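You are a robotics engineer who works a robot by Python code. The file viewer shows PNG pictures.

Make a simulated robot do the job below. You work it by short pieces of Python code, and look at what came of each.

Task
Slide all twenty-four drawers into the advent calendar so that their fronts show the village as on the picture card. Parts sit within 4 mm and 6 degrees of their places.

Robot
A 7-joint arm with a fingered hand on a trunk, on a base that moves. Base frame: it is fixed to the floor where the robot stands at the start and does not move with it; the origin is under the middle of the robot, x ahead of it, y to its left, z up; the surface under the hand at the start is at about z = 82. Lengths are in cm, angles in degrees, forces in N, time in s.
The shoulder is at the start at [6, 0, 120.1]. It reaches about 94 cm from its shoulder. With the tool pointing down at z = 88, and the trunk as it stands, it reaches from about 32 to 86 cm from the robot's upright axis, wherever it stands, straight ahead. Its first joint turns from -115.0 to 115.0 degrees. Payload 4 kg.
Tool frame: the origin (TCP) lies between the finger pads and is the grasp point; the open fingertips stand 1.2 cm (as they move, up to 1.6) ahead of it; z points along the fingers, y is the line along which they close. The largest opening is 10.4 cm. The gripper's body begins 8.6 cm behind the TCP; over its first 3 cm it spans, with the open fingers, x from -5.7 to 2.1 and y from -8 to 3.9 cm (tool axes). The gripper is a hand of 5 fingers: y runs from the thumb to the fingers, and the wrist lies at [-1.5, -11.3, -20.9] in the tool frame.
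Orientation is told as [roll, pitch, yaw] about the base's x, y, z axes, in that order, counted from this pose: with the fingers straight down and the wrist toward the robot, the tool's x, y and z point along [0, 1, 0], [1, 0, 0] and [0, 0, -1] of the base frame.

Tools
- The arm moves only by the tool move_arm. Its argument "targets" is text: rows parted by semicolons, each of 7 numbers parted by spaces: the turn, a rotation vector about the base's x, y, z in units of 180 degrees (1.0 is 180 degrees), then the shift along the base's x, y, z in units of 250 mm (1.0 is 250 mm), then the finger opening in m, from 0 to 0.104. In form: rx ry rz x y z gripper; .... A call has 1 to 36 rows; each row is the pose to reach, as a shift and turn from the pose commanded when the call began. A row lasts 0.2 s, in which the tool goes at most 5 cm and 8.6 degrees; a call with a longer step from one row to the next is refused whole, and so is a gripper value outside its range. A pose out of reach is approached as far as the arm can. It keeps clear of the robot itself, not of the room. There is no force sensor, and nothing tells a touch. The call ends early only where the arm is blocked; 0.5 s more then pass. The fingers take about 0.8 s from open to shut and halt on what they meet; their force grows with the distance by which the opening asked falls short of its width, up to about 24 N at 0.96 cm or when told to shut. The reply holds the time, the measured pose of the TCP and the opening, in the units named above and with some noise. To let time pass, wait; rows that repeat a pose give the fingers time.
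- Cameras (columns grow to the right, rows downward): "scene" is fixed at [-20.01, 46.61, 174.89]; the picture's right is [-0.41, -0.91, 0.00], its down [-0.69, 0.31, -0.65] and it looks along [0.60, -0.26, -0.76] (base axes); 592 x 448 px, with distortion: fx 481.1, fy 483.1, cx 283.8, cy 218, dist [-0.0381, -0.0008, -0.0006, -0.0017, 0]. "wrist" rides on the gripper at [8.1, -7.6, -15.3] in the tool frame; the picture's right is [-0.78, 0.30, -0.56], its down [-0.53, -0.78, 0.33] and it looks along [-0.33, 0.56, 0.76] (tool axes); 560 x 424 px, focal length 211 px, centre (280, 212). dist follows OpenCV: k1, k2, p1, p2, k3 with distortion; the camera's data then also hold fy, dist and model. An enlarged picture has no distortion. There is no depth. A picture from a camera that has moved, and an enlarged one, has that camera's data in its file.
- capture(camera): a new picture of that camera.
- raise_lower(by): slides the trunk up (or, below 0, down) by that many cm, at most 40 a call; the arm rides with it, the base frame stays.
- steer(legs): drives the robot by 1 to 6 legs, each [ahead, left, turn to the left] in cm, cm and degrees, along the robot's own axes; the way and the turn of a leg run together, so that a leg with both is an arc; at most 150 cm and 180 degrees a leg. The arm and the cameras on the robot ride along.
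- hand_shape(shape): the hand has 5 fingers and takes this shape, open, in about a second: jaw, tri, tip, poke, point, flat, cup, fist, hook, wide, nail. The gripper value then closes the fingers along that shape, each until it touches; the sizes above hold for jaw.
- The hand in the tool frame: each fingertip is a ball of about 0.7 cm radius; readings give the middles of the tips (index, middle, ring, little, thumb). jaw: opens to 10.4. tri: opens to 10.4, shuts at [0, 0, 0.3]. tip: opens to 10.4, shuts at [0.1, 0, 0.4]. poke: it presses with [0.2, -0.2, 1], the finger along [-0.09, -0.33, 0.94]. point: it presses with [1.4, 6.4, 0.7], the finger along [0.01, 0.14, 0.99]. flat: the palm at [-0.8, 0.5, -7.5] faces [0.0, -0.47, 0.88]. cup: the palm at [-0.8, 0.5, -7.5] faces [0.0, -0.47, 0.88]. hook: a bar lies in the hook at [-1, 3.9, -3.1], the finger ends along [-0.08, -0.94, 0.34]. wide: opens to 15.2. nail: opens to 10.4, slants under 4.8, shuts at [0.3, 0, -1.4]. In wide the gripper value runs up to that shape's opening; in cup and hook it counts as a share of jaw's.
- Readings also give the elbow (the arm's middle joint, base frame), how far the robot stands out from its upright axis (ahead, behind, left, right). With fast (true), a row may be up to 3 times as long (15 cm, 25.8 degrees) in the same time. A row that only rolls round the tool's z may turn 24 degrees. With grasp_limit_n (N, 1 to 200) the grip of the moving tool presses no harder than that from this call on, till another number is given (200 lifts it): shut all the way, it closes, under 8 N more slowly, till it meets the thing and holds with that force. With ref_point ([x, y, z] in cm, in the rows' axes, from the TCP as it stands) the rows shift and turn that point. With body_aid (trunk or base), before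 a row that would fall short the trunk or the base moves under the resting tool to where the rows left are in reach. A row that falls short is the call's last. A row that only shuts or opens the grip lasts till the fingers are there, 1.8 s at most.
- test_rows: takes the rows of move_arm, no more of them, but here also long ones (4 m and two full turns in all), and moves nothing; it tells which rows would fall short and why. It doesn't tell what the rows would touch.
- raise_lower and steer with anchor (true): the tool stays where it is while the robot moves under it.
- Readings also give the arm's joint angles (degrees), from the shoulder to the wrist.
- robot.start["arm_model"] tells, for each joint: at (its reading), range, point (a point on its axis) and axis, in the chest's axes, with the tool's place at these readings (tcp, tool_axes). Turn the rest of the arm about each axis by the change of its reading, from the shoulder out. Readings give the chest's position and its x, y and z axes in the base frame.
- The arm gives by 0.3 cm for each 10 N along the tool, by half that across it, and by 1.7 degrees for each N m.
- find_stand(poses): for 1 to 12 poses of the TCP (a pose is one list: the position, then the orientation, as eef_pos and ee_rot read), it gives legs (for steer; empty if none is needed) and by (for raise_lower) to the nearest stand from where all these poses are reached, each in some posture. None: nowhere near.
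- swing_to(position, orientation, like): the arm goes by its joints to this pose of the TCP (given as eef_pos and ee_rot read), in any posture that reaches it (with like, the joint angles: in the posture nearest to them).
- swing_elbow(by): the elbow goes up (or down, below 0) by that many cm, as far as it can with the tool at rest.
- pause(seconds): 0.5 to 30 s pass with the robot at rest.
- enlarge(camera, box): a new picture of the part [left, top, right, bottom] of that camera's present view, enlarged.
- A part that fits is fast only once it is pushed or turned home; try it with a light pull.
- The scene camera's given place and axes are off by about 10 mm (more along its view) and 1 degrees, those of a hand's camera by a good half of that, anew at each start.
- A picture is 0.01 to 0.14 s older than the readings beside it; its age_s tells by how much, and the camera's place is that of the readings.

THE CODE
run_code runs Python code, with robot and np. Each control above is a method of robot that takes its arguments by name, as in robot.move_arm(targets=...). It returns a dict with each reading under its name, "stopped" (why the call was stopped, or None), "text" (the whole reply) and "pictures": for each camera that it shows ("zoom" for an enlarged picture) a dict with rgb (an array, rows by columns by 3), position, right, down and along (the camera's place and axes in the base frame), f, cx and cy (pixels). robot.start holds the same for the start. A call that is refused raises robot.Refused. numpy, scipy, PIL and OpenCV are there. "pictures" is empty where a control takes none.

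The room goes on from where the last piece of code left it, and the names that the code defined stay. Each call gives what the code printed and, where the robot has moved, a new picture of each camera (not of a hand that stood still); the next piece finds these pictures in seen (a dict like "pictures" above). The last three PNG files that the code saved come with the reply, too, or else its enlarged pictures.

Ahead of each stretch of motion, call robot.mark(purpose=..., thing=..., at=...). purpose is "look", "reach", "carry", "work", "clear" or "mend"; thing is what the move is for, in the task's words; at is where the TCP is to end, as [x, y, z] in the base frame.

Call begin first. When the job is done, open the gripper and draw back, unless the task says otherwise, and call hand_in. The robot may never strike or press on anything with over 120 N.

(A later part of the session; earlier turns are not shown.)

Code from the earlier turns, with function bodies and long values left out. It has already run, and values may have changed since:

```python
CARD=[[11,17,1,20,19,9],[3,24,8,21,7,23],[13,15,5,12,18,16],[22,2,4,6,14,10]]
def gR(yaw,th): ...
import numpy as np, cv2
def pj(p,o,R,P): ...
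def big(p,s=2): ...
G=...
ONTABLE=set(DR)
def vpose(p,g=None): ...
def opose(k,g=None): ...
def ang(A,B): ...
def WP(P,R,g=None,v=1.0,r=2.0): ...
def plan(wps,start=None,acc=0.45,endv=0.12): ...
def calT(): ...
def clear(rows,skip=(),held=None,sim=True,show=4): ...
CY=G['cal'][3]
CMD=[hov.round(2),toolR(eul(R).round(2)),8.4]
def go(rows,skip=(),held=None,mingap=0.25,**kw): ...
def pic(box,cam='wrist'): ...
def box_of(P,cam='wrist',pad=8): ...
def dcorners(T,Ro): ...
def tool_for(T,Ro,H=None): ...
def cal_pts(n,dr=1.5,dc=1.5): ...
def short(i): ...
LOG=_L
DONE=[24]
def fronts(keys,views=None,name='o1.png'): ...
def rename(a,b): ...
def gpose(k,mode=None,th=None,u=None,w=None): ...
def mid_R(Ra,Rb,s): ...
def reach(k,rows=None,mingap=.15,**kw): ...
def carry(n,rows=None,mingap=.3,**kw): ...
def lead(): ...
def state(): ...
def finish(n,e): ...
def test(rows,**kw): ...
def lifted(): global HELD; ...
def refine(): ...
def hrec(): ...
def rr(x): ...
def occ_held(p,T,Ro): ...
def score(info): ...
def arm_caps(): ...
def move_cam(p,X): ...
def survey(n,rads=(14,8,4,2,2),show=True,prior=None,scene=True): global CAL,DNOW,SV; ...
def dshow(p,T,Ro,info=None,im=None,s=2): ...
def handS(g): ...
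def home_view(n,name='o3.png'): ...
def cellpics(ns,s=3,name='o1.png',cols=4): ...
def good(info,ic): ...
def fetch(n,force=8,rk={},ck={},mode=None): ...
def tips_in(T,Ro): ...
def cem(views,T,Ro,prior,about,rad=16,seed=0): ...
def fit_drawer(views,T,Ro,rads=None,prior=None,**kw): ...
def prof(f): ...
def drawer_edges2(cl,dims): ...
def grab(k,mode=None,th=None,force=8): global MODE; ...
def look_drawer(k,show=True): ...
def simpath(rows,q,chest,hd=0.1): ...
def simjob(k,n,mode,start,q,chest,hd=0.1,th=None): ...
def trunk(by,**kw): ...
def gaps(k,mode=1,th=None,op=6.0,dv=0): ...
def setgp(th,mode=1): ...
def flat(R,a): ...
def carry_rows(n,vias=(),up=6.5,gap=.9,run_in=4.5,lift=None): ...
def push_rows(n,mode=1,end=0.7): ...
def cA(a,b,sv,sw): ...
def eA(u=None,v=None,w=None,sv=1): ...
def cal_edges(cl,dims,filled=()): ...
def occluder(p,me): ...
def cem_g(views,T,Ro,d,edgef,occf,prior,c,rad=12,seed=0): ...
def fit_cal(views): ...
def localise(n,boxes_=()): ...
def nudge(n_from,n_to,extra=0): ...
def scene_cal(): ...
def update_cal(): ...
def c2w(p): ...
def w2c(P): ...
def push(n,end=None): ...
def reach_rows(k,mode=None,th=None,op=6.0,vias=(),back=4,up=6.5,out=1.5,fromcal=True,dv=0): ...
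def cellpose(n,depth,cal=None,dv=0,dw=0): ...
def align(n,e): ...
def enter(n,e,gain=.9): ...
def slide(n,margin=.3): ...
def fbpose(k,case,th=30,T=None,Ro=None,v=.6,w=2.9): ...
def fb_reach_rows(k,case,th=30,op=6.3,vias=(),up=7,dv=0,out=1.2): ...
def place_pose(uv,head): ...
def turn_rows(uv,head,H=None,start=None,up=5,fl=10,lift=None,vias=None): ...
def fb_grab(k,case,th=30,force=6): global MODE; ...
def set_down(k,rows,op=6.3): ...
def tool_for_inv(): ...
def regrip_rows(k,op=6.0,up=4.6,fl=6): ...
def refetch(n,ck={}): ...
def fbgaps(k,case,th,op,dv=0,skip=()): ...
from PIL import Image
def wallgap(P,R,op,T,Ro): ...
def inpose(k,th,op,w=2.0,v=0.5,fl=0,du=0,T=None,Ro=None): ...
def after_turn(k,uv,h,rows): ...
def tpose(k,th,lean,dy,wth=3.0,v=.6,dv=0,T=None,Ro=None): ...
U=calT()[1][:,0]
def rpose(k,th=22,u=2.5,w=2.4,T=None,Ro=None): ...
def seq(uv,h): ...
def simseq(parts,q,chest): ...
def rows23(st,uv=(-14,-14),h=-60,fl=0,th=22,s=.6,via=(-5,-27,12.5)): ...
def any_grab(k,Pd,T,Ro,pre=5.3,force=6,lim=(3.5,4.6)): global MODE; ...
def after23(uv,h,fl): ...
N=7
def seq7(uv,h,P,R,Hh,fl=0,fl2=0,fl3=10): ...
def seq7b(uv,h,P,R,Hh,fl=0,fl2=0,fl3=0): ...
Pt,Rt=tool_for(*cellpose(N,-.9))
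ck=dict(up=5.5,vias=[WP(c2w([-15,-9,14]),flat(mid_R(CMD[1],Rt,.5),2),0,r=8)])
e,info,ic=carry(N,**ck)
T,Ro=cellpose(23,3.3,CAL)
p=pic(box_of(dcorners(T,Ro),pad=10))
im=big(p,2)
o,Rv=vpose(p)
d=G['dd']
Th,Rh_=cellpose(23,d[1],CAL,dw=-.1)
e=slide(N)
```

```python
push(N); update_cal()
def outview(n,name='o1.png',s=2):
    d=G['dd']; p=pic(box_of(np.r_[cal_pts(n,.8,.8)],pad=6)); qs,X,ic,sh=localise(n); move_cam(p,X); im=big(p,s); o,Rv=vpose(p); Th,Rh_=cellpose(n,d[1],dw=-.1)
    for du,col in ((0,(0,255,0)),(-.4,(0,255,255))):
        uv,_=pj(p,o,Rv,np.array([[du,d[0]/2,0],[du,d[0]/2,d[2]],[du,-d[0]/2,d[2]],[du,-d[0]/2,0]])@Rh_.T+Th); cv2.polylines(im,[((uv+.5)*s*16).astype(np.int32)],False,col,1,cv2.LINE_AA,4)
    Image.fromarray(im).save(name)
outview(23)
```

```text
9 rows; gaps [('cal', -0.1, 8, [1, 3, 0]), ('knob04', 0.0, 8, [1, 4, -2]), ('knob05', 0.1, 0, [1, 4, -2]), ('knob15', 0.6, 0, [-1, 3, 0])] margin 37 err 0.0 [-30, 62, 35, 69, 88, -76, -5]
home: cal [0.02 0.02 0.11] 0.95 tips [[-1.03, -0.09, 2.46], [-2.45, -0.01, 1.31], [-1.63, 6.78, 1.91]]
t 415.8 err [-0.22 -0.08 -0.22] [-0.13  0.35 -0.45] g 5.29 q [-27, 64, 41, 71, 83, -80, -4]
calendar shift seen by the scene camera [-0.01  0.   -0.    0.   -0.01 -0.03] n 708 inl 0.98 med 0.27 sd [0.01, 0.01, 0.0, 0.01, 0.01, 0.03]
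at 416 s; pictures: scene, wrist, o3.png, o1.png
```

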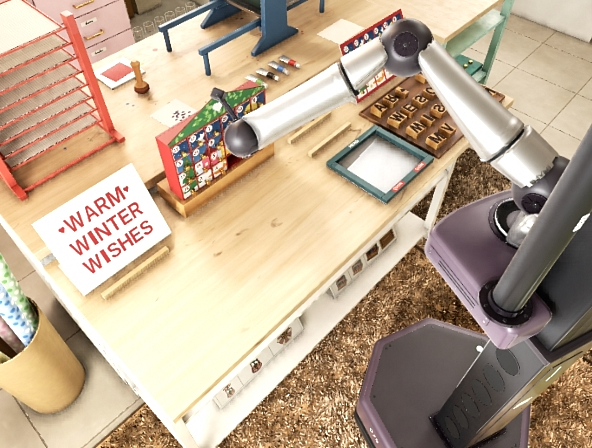

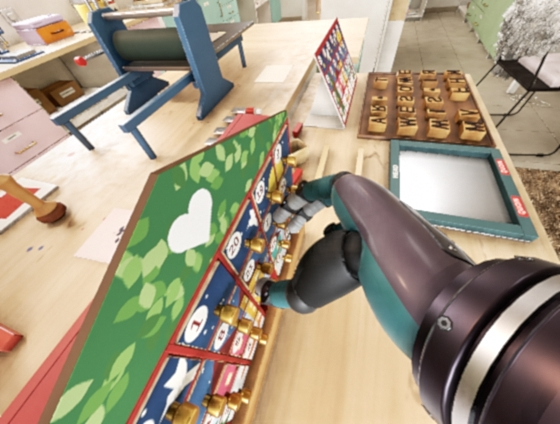

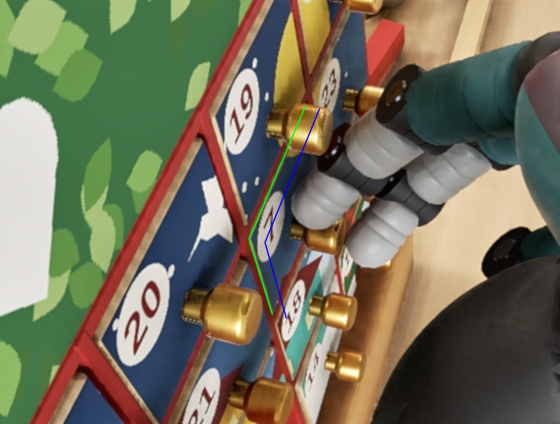

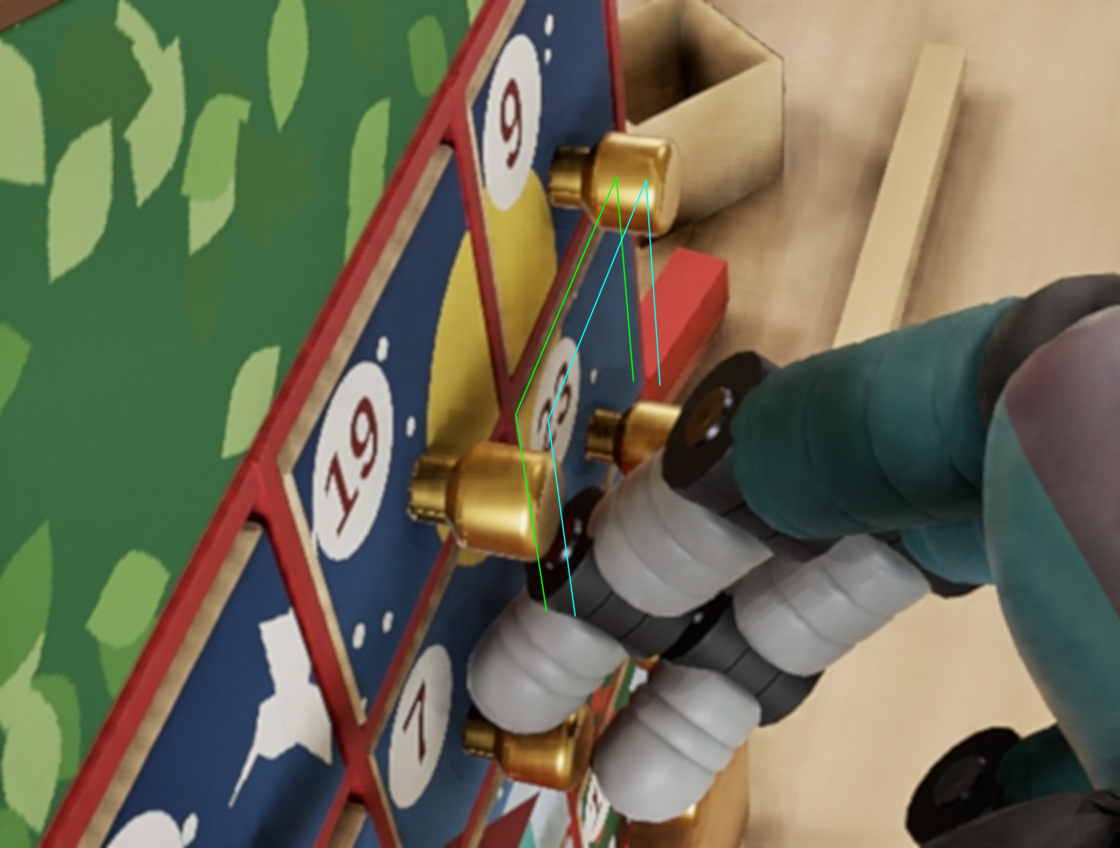

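```python
N=6; G[('d',6)][:2]+=(opose(6)[1]@[-.15,-.04,0])[:2]; G[('d',6)][2]-=.4
print(gaps(N,1)); P,R,Ro=gpose(N,1); P=P+[0,0,.2]
r1=plan([WP(CMD[0]-4.5*U+[0,0,.5],CMD[1],CMD[2],v=.7,r=1.5),WP(c2w([-5,-26,14]),mid_R(CMD[1],R,.55),6,r=8),WP(P+Ro@[-1,0,6],R,6,r=2.5),WP(P,R,6,v=.4)])
test(r1)
print([((r[0]-CMD[0])@calT()[1]).round(1).tolist()+[round(ang(r[1],CMD[1]),1)] for r in r1[:4]])
Hh=((opose(N)[0]-P)@R,R.T@Ro); Pt,Rt=tool_for(*cellpose(N,-.9),Hh)
r2=plan([WP(P+[0,0,6.5],R,0,v=.7,r=3),WP(c2w([-9,-22,9.5]),mid_R(R,Rt,.5),0,r=8),WP(Pt-4.5*U+[0,0,.6],Rt,0,r=3.5),WP(Pt,Rt,0,v=.4)],start=r1[-1],endv=.06)
simseq([('reach',r1),('in',r2)],LOG[-1]['q'],LOG[-1]['chest']); o=clear(r2,skip=(N,),held=Hh,sim=False)[0]
```

```text
[('bar1', 0.9, [-4, 0, -5])]
13 rows; gaps [(6, 0.8, 11, [0, -4, 0]), ('table', 0.8, 12, [-1, 4, 0]), ('knob14', 0.9, 0, [1, 3, 0]), ('bar1', 1.1, 12, [-4, 0, -5])] margin 35 err 0.0 [18, 80, 38, 61, 17, 0, -10]
    every row is in reach
[[-1.7, -0.0, 0.2, np.float64(0.0)], [-4.5, -1.4, 0.3, np.float64(1.7)], [-4.3, -6.0, -0.3, np.float64(7.5)], [-4.2, -10.7, -0.9, np.float64(13.3)]]
   reach    n13 [18, 81, 38, 61, 18, 0, -11] margin 35 elbow min 60 dq 11 err 0.00
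   in       n14 [-30, 71, 39, 71, 80, -79, 4] margin 33 elbow min 61 dq 11 err 0.00
14 rows; gaps [('plinth', 0.5, 13, [1, 2, 4]), ('cal', 0.9, 13, [1, -2, 4]), ('knob23', 1.1, 12, [4, 0, 2]), ('table', 1.6, 0, [-2, 2, 1])] margin 999 err 0 None
at 416 s; pictures: scene, wrist
```

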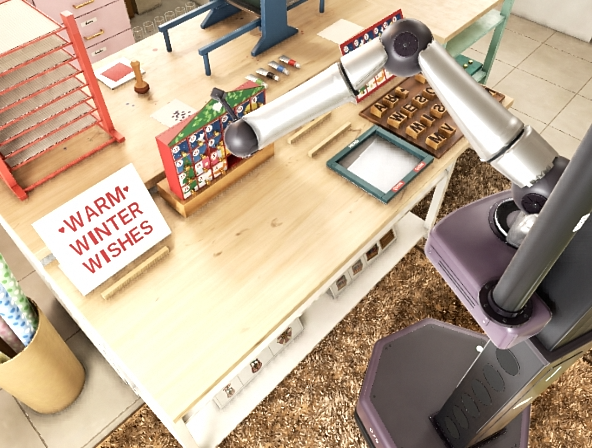

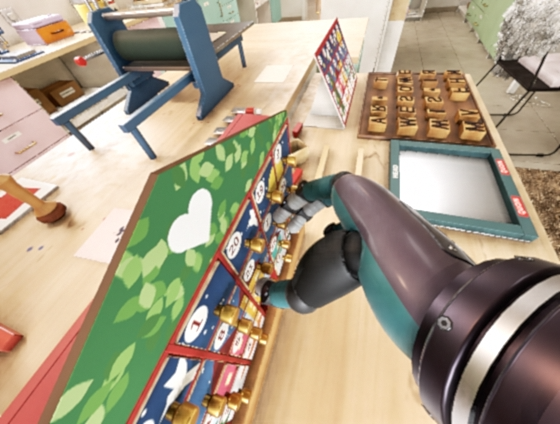

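```python
reach(N,rows=r1); state(); grab(N,mode=1); lifted()
allN=[n for row in CARD for n in row]
cellpics([n for n in allN if n!=6],s=2,cols=6,name='chk.png')
```

```text
13 rows; gaps [(6, 0.8, 11, [0, -4, 0]), ('table', 0.8, 12, [-1, 4, 0]), ('knob14', 0.9, 0, [1, 3, 0]), ('bar1', 1.1, 12, [-4, 0, -5])] margin 35 err 0.0 [18, 80, 38, 61, 17, 0, -10]
t 418.9 err [ 0.02 -0.13 -0.33] [0.05 0.22 0.07] g 5.81 q [20, 81, 39, 61, 20, 0, -15]
drawer 6 against model [-0.14  0.13  0.01 -0.12  0.42  0.2 ] 237 0.89
grasp offset [0.06 0.2  0.16]
closed 3.9 [-0.    0.05 -0.09  0.06  0.02 -0.03] 234 0.88 tips [[1.79, -2.71, 2.66], [0.46, -2.89, 1.37], [1.05, 2.7, 2.05]]
at 422 s; pictures: scene, wrist, o2.png, chk.png
```

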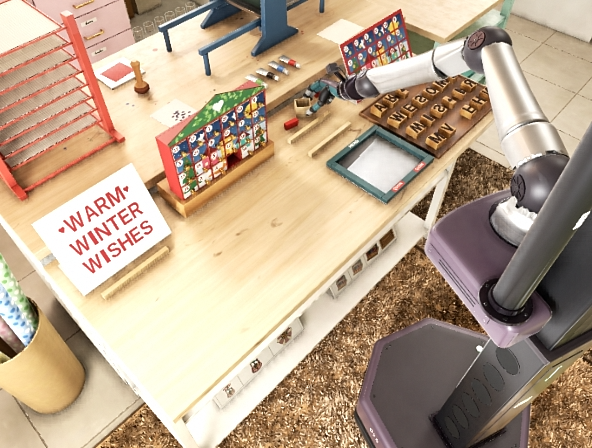

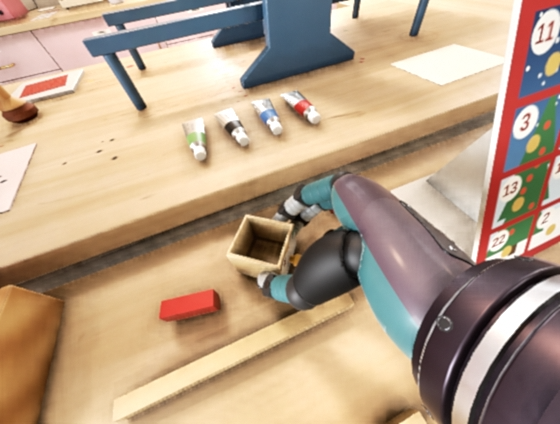

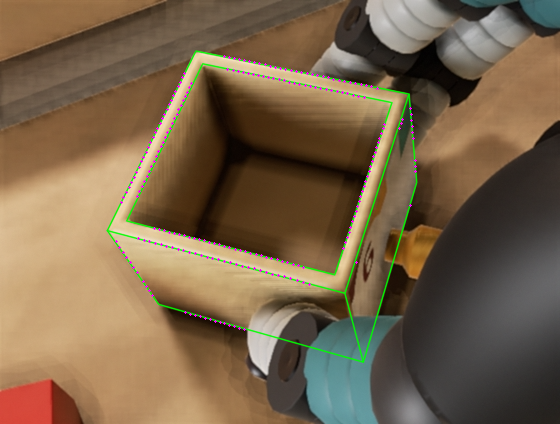

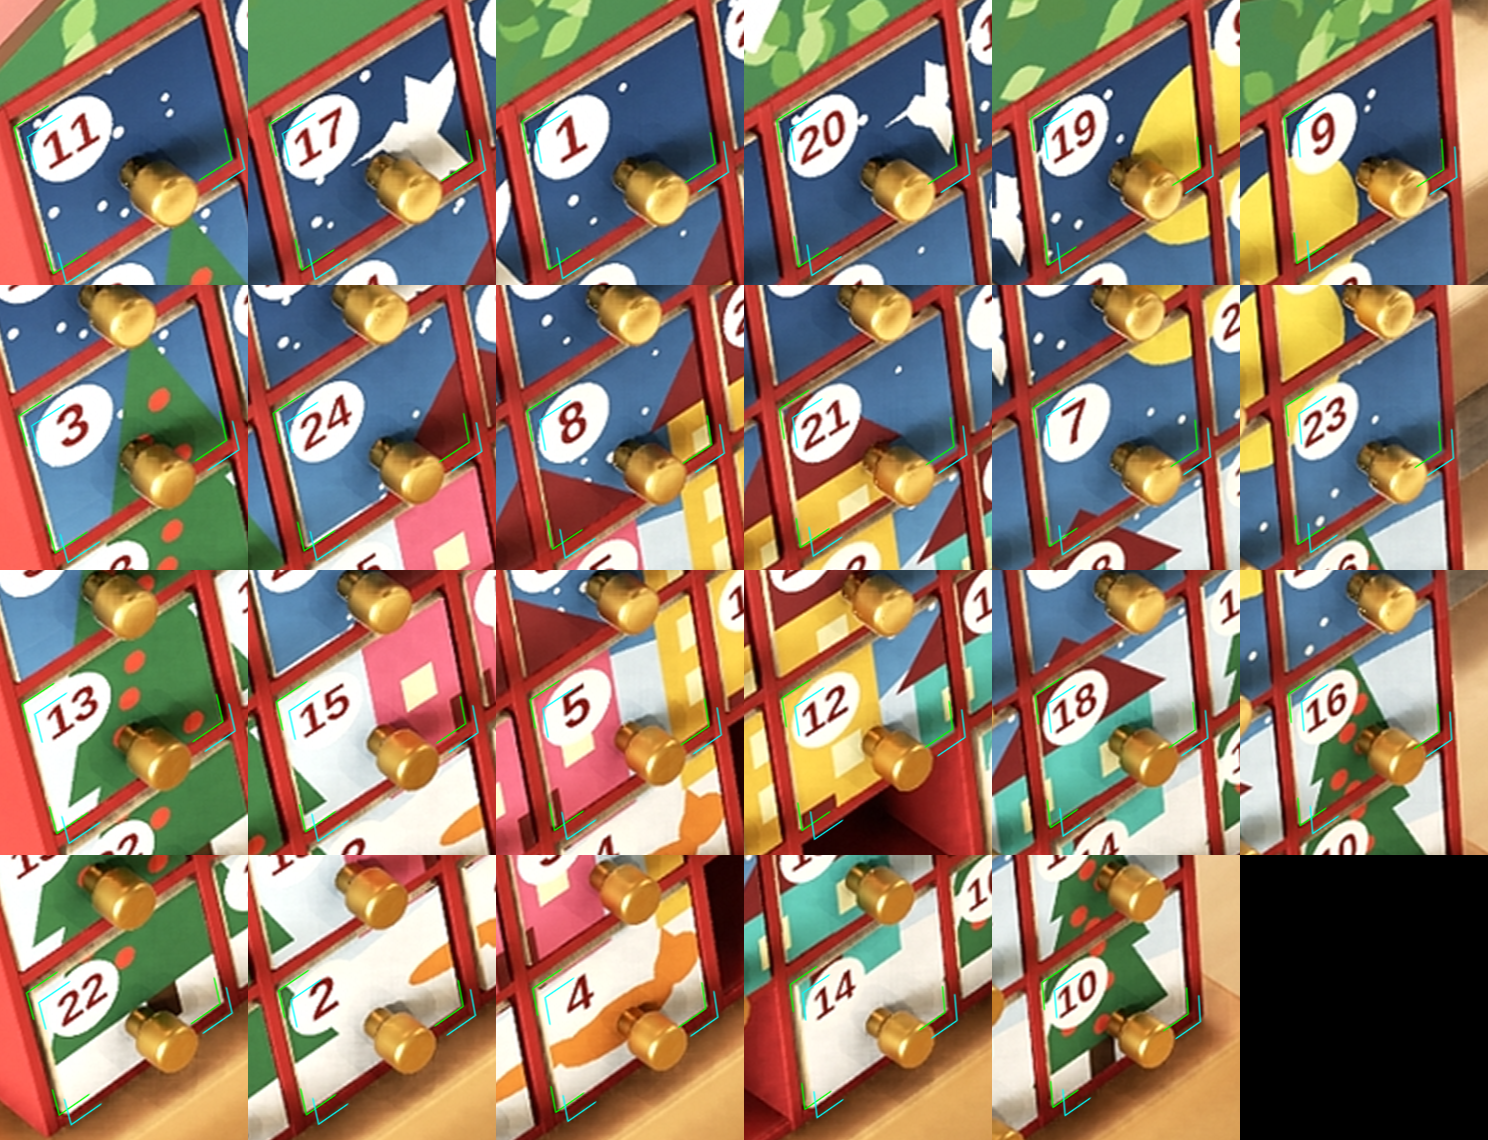

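```python
Pt,Rt=tool_for(*cellpose(N,-.9))
rows=plan([WP(CMD[0]+[0,0,6.8],CMD[1],0,v=.7,r=3),WP(c2w([-9.5,-22,9.8]),mid_R(CMD[1],Rt,.5),0,r=8),WP(Pt-4.5*U+[0,0,.8],Rt,0,r=3.5),WP(Pt+[0,0,.22],Rt,0,v=.4)],endv=.06)
e,info,ic=carry(N,rows=rows); state(); print(good(info,ic))
```

```text
14 rows; gaps [('plinth', 0.7, 13, [1, 2, 4]), ('knob23', 0.9, 12, [4, 0, 2]), ('cal', 0.9, 13, [1, 2, 4]), ('q1', 1.5, 0, [1, -2, 4])] margin 32 err 0.0 [-30, 72, 40, 72, 79, -80, 5]
cell [-0.92  0.11 -0.2  -0.09 -0.03  0.45] | slip [ 0.04 -0.01 -0.    0.08 -0.06  0.28] n [160] 0.98 | cal [-0.04  0.05  0.13] 0.05 0.96
t 424.7 err [ 0.17  0.12 -0.39] [-0.14  0.27  0.13] g 3.91 q [-26, 74, 47, 74, 72, -84, 5]
True
at 425 s; pictures: scene, wrist, o1.png
```

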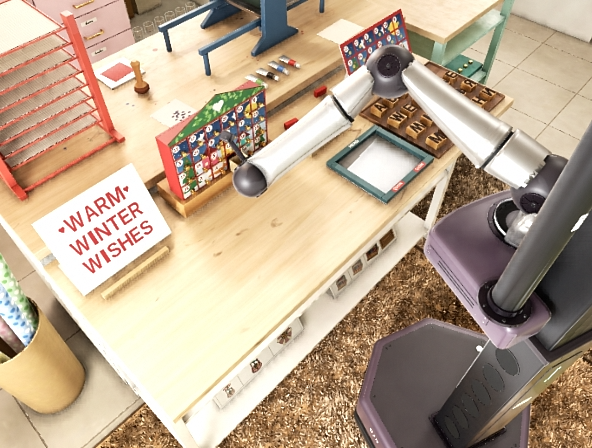

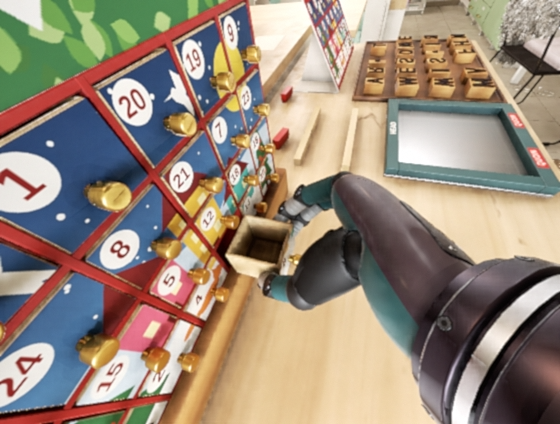

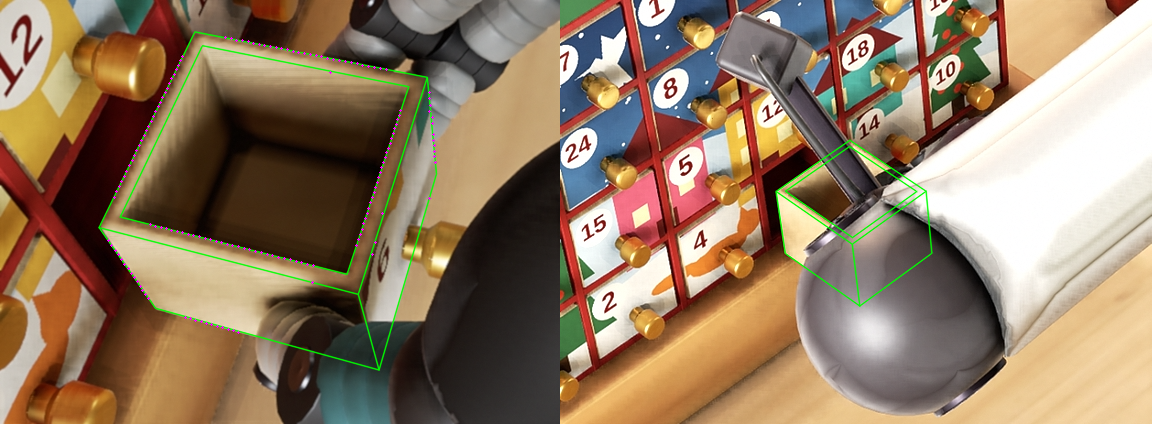

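```python
finish(N,e); update_cal()
```

```text
cell [-0.47 -0.03  0.01 -0.01  0.01  0.44] | slip [-0.01  0.01  0.    0.06  0.05 -0.04] n [148] 0.97 | cal [0.09 0.01 0.09] 0.1 0.96
cell [ 0.39 -0.03  0.05  0.04  0.34  0.5 ] | slip [-0.02  0.02  0.03  0.12  0.33  0.07] n [114] 0.97 | cal [ 0.03 -0.09  0.03] 0.08 0.94
cell [ 2.04 -0.02 -0.    0.05 -0.06  0.5 ] | slip [ 0.02 -0.01 -0.02 -0.04 -0.37  0.01] n [77] 0.97 | cal [ 0.15  0.05 -0.04] 0.05 0.91
9 rows; gaps [('cal', -0.0, 8, [1, 3, 0]), ('knob24', -0.0, 0, [1, 4, -2]), ('knob23', 0.1, 8, [1, 4, -2]), ('knob34', 0.5, 0, [-1, 3, 0])] margin 33 err 0.0 [-36, 76, 37, 58, 82, -79, -2]
home: cal [-0.03 -0.02 -0.03] 0.9 tips [[-0.98, -0.17, 2.48], [-2.27, -0.1, 1.16], [-1.64, 6.64, 1.91]]
t 431.0 err [-0.21 -0.11 -0.1 ] [-0.24  0.27 -0.37] g 5.31 q [-32, 79, 47, 60, 74, -84, -1]
calendar shift seen by the scene camera [ 0.    0.   -0.   -0.   -0.01  0.02] n 803 inl 0.98 med 0.29 sd [0.01, 0.01, 0.0, 0.01, 0.01, 0.03]
at 431 s; pictures: scene, wrist, o1.png, o3.png
```

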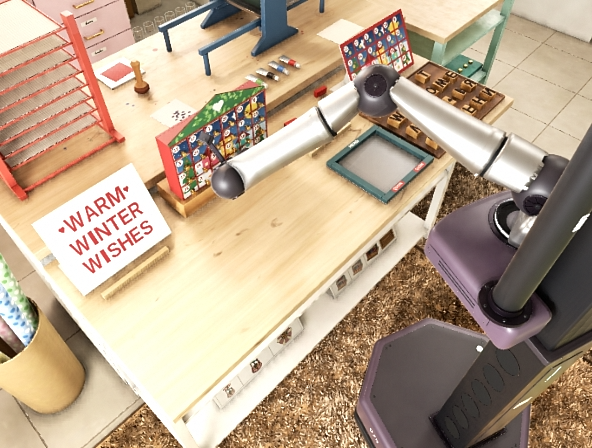

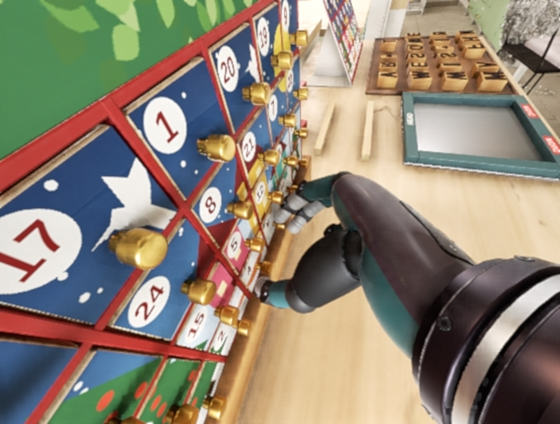

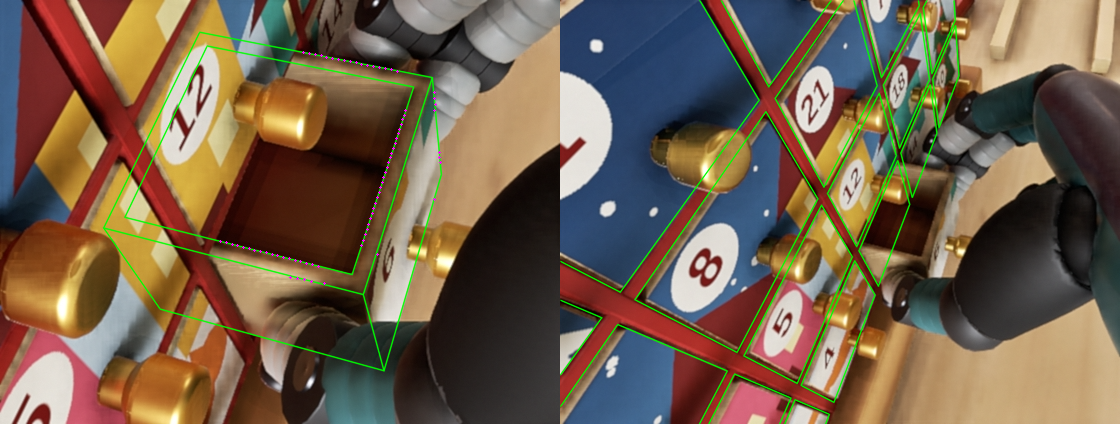

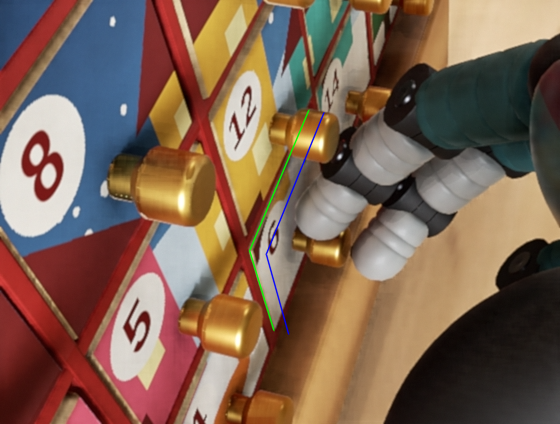

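```python
Pe=c2w([-20,-14,16]); Re=gR(CY+35,38)
rows=plan([WP(CMD[0]-4.5*U+[0,0,.5],CMD[1],CMD[2],v=.7,r=1.5),WP(Pe,Re,10.4)])
robot.mark(purpose='clear',thing='advent calendar',at=Pe.round(1).tolist()); go(rows,mingap=0.0); state(); update_cal()
cellpics(allN,s=2,cols=6,name='chk.png')
a=robot.enlarge(camera='scene',box=[145,75,290,225])['pictures']['zoom']['rgb']; b=robot.enlarge(camera='scene',box=[330,0,430,110])['pictures']['zoom']['rgb']
H_=700; Image.fromarray(np.hstack([cv2.resize(x,(int(x.shape[1]*H_/x.shape[0]),H_),interpolation=cv2.INTER_CUBIC) for x in (a,b)])).save('cmp.png')
```

```text
8 rows; gaps [('knob33', 0.8, 0, [1, 3, 0]), ('knob23', 1.2, 0, [1, 4, -1]), ('knob32', 1.4, 0, [0, -3, 0]), ('cal', 1.6, 0, [1, 3, 0])] margin 24 err 0.0 [5, 36, 46, 128, 54, -49, 7]
t 433.9 err [ 0.04 -0.09 -0.28] [-0.01  0.36 -0.12] g 9.85 q [13, 42, 55, 129, 53, -55, 2]
calendar shift seen by the scene camera [ 0.01 -0.   -0.    0.   -0.01 -0.  ] n 1148 inl 0.98 med 0.27 sd [0.01, 0.01, 0.0, 0.01, 0.01, 0.02]
at 434 s; pictures: scene, wrist, chk.png, cmp.png
```

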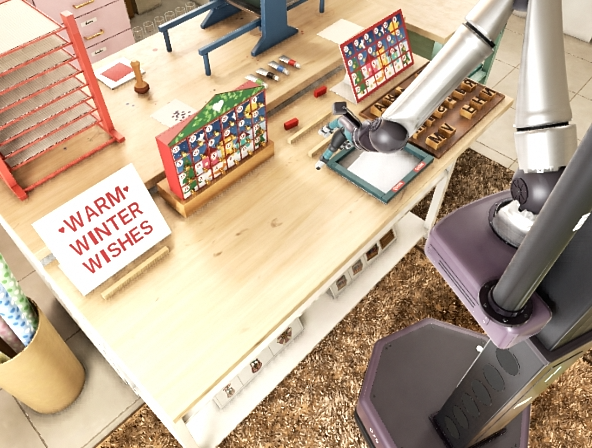

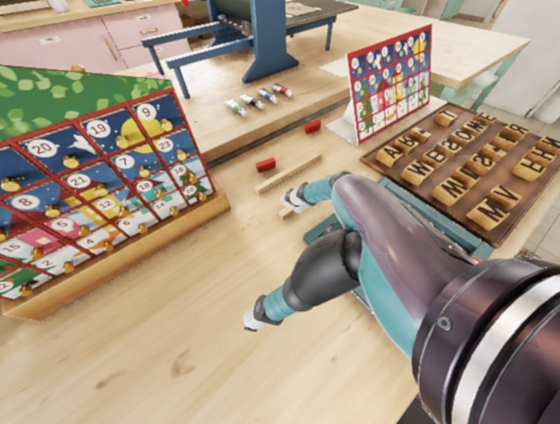

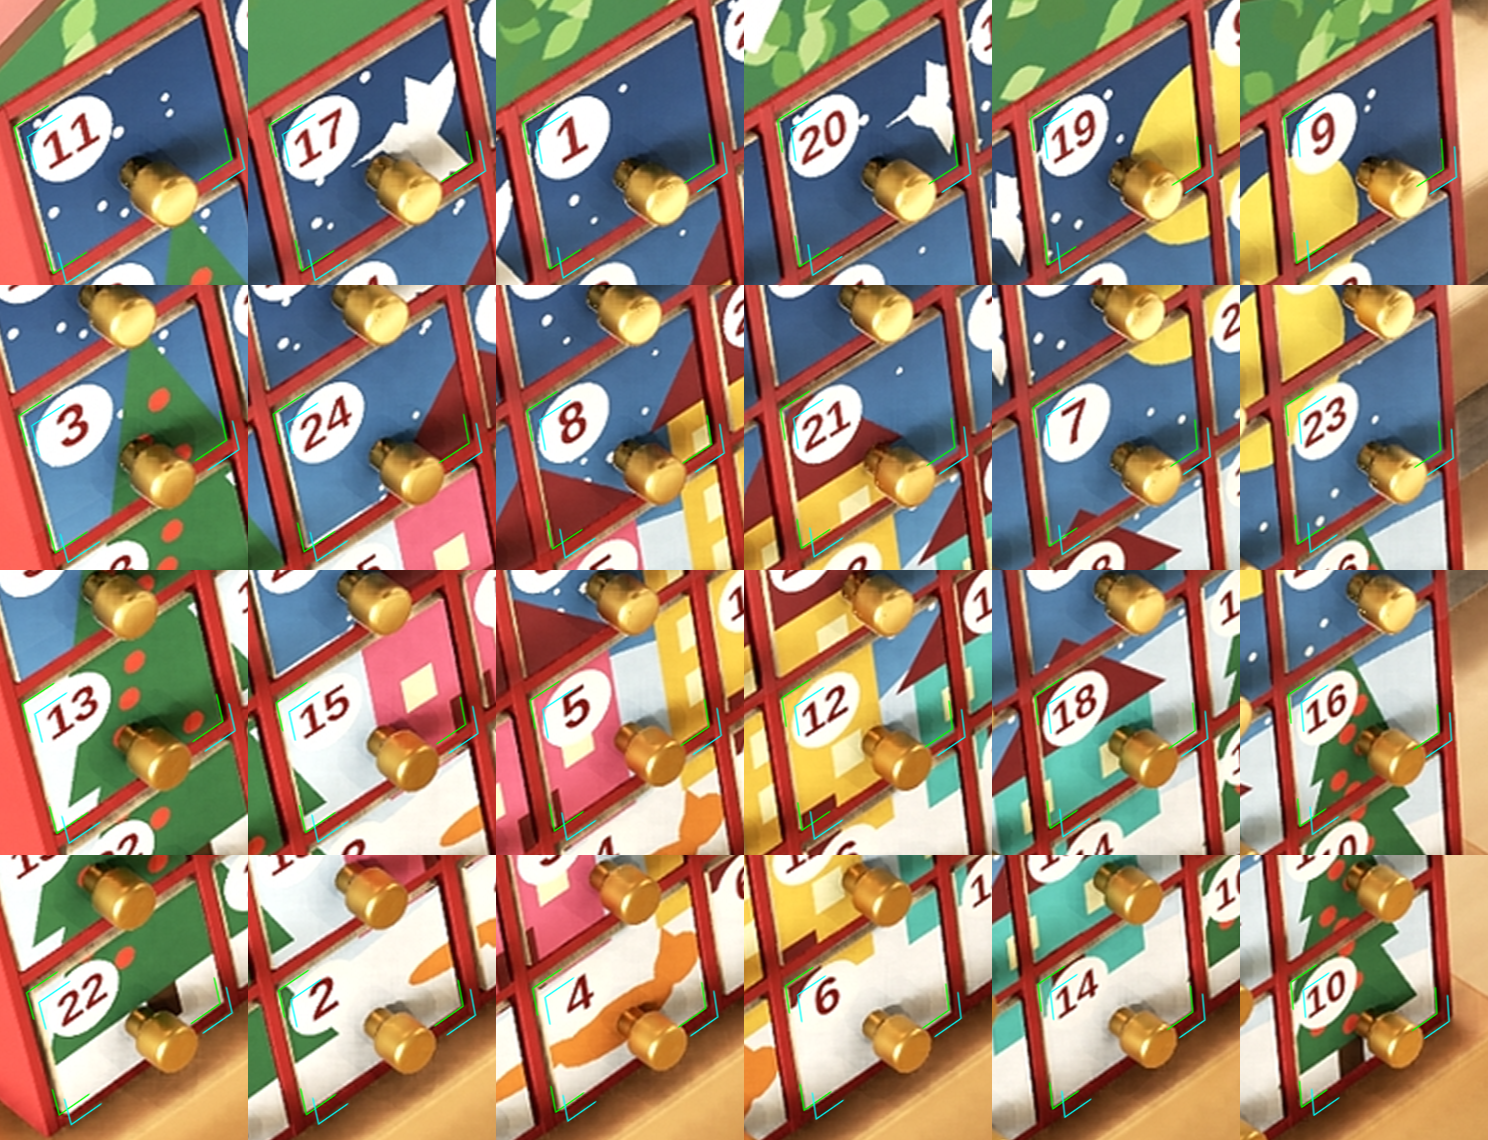

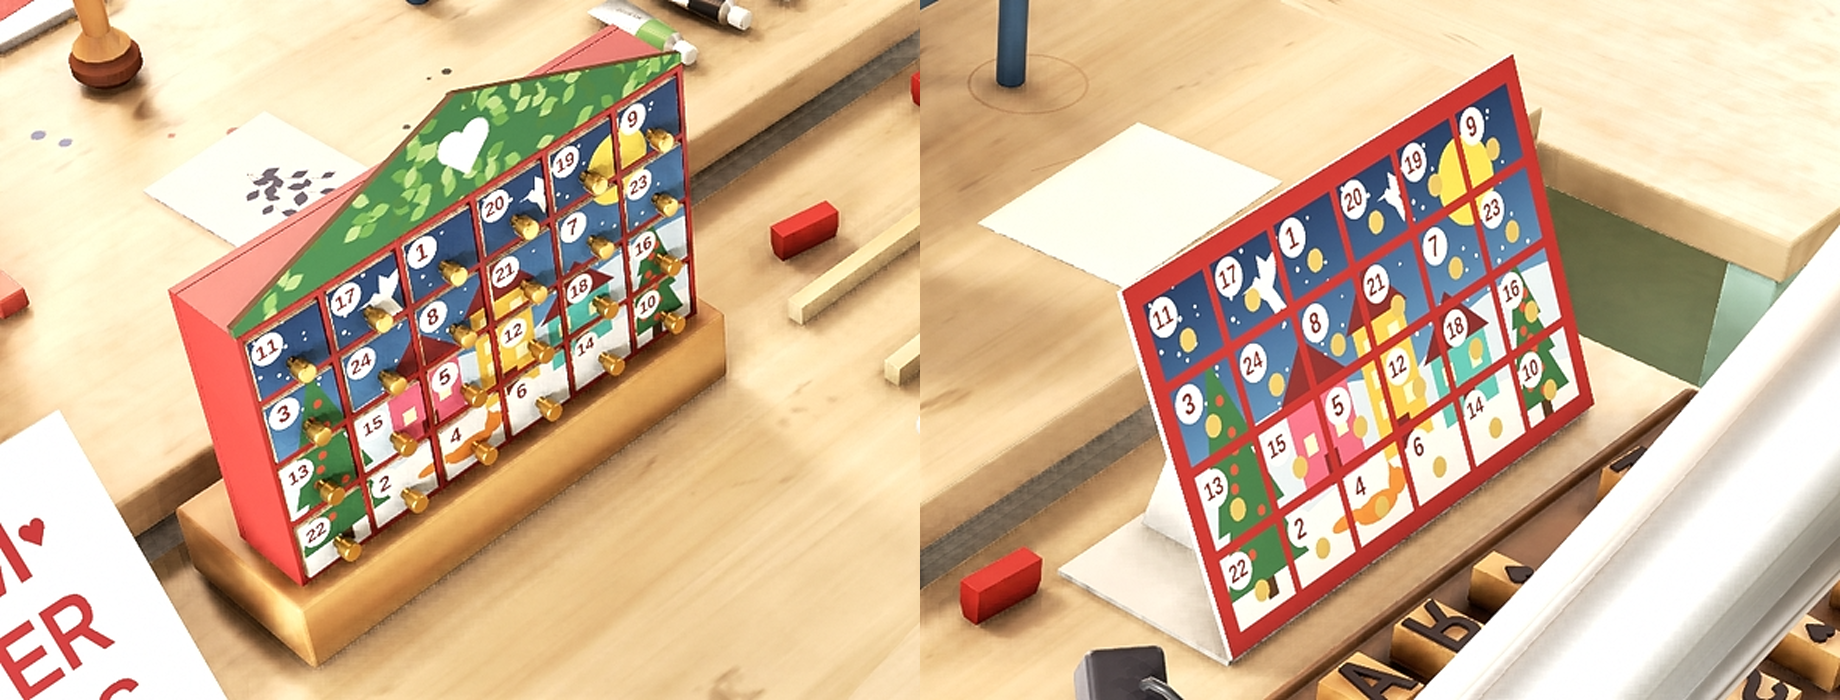

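```python
a=robot.start['pictures']['scene']['rgb']; b=robot.capture(camera='scene')['pictures']['scene']['rgb']
df=np.clip(np.abs(cv2.GaussianBlur(a,(3,3),0).astype(int)-cv2.GaussianBlur(b,(3,3),0).astype(int))*3,0,255).astype(np.uint8)
Image.fromarray(np.vstack([np.hstack([a,b]),np.hstack([df,(a//2+b//2)])])).resize((1600,1211),Image.LANCZOS).save('cmp.png')
print(len(DONE),ONTABLE)
```

```text
24 set()
at 434 s; pictures: cmp.png
```

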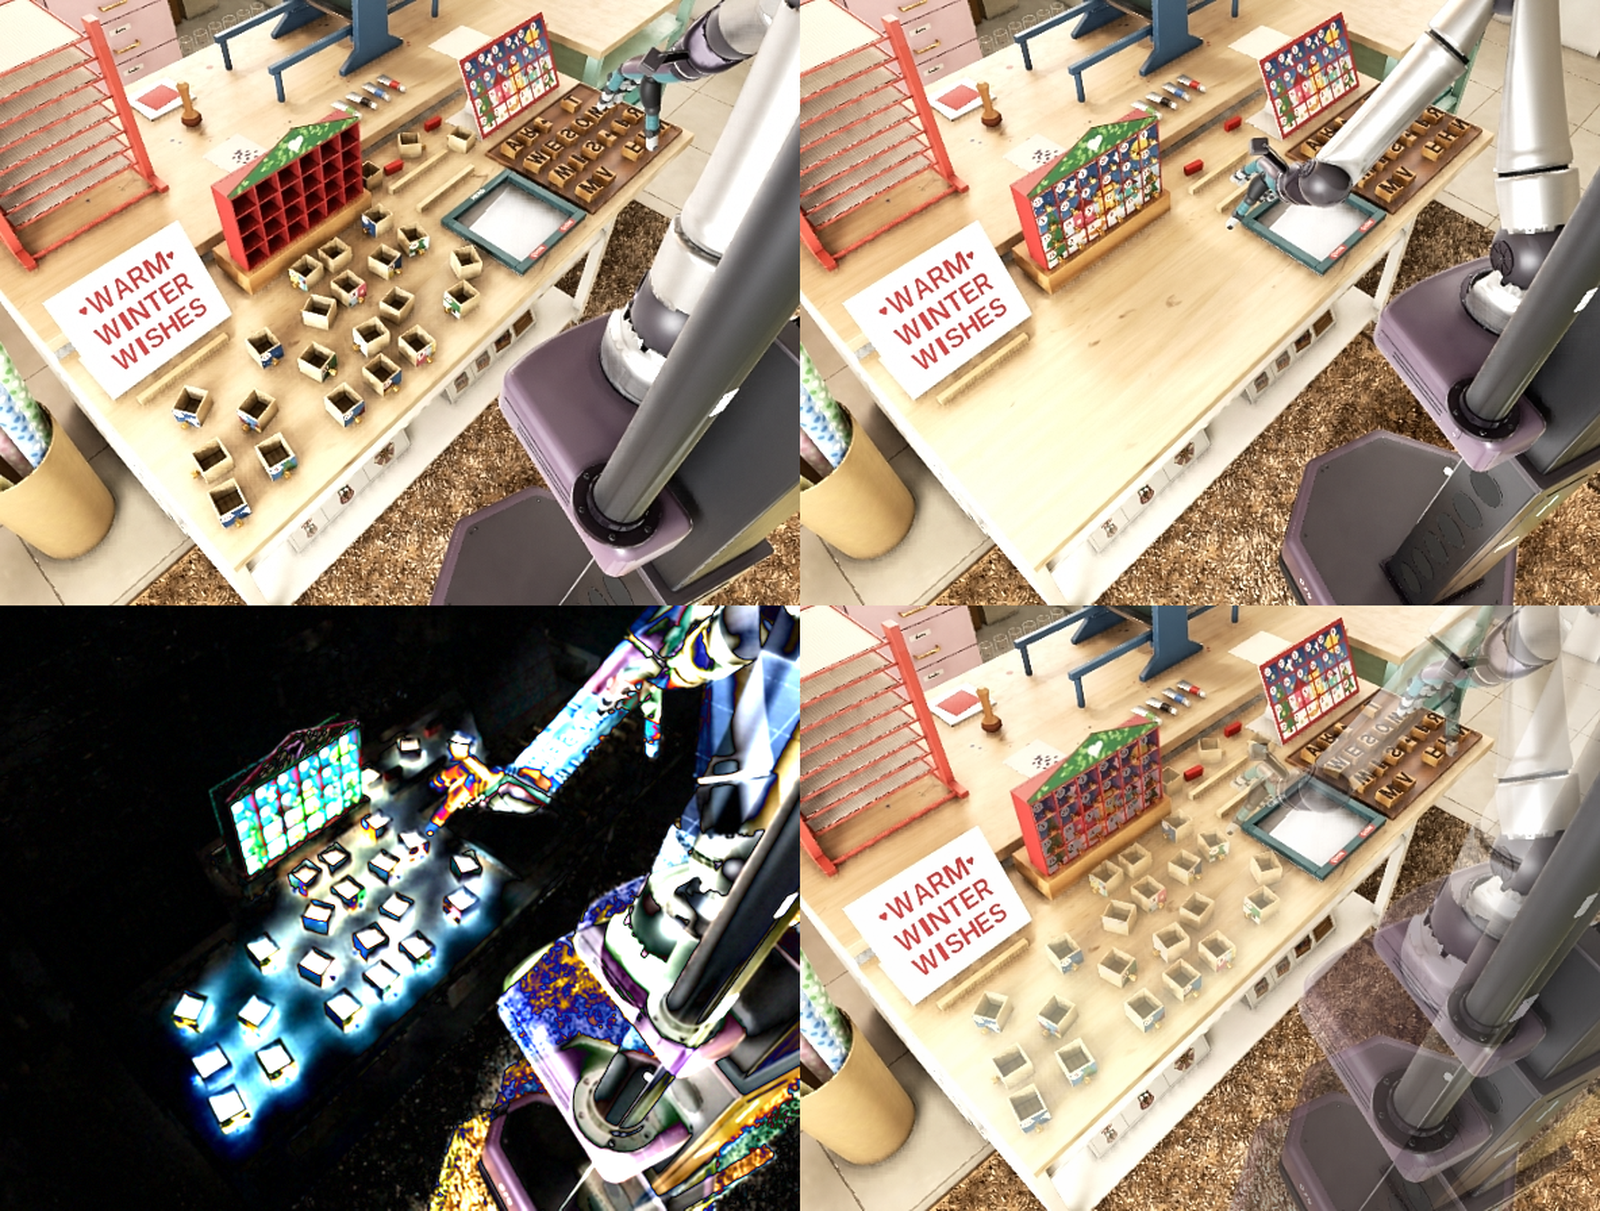

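Request:
hand_in()

```text
Handed in.
```

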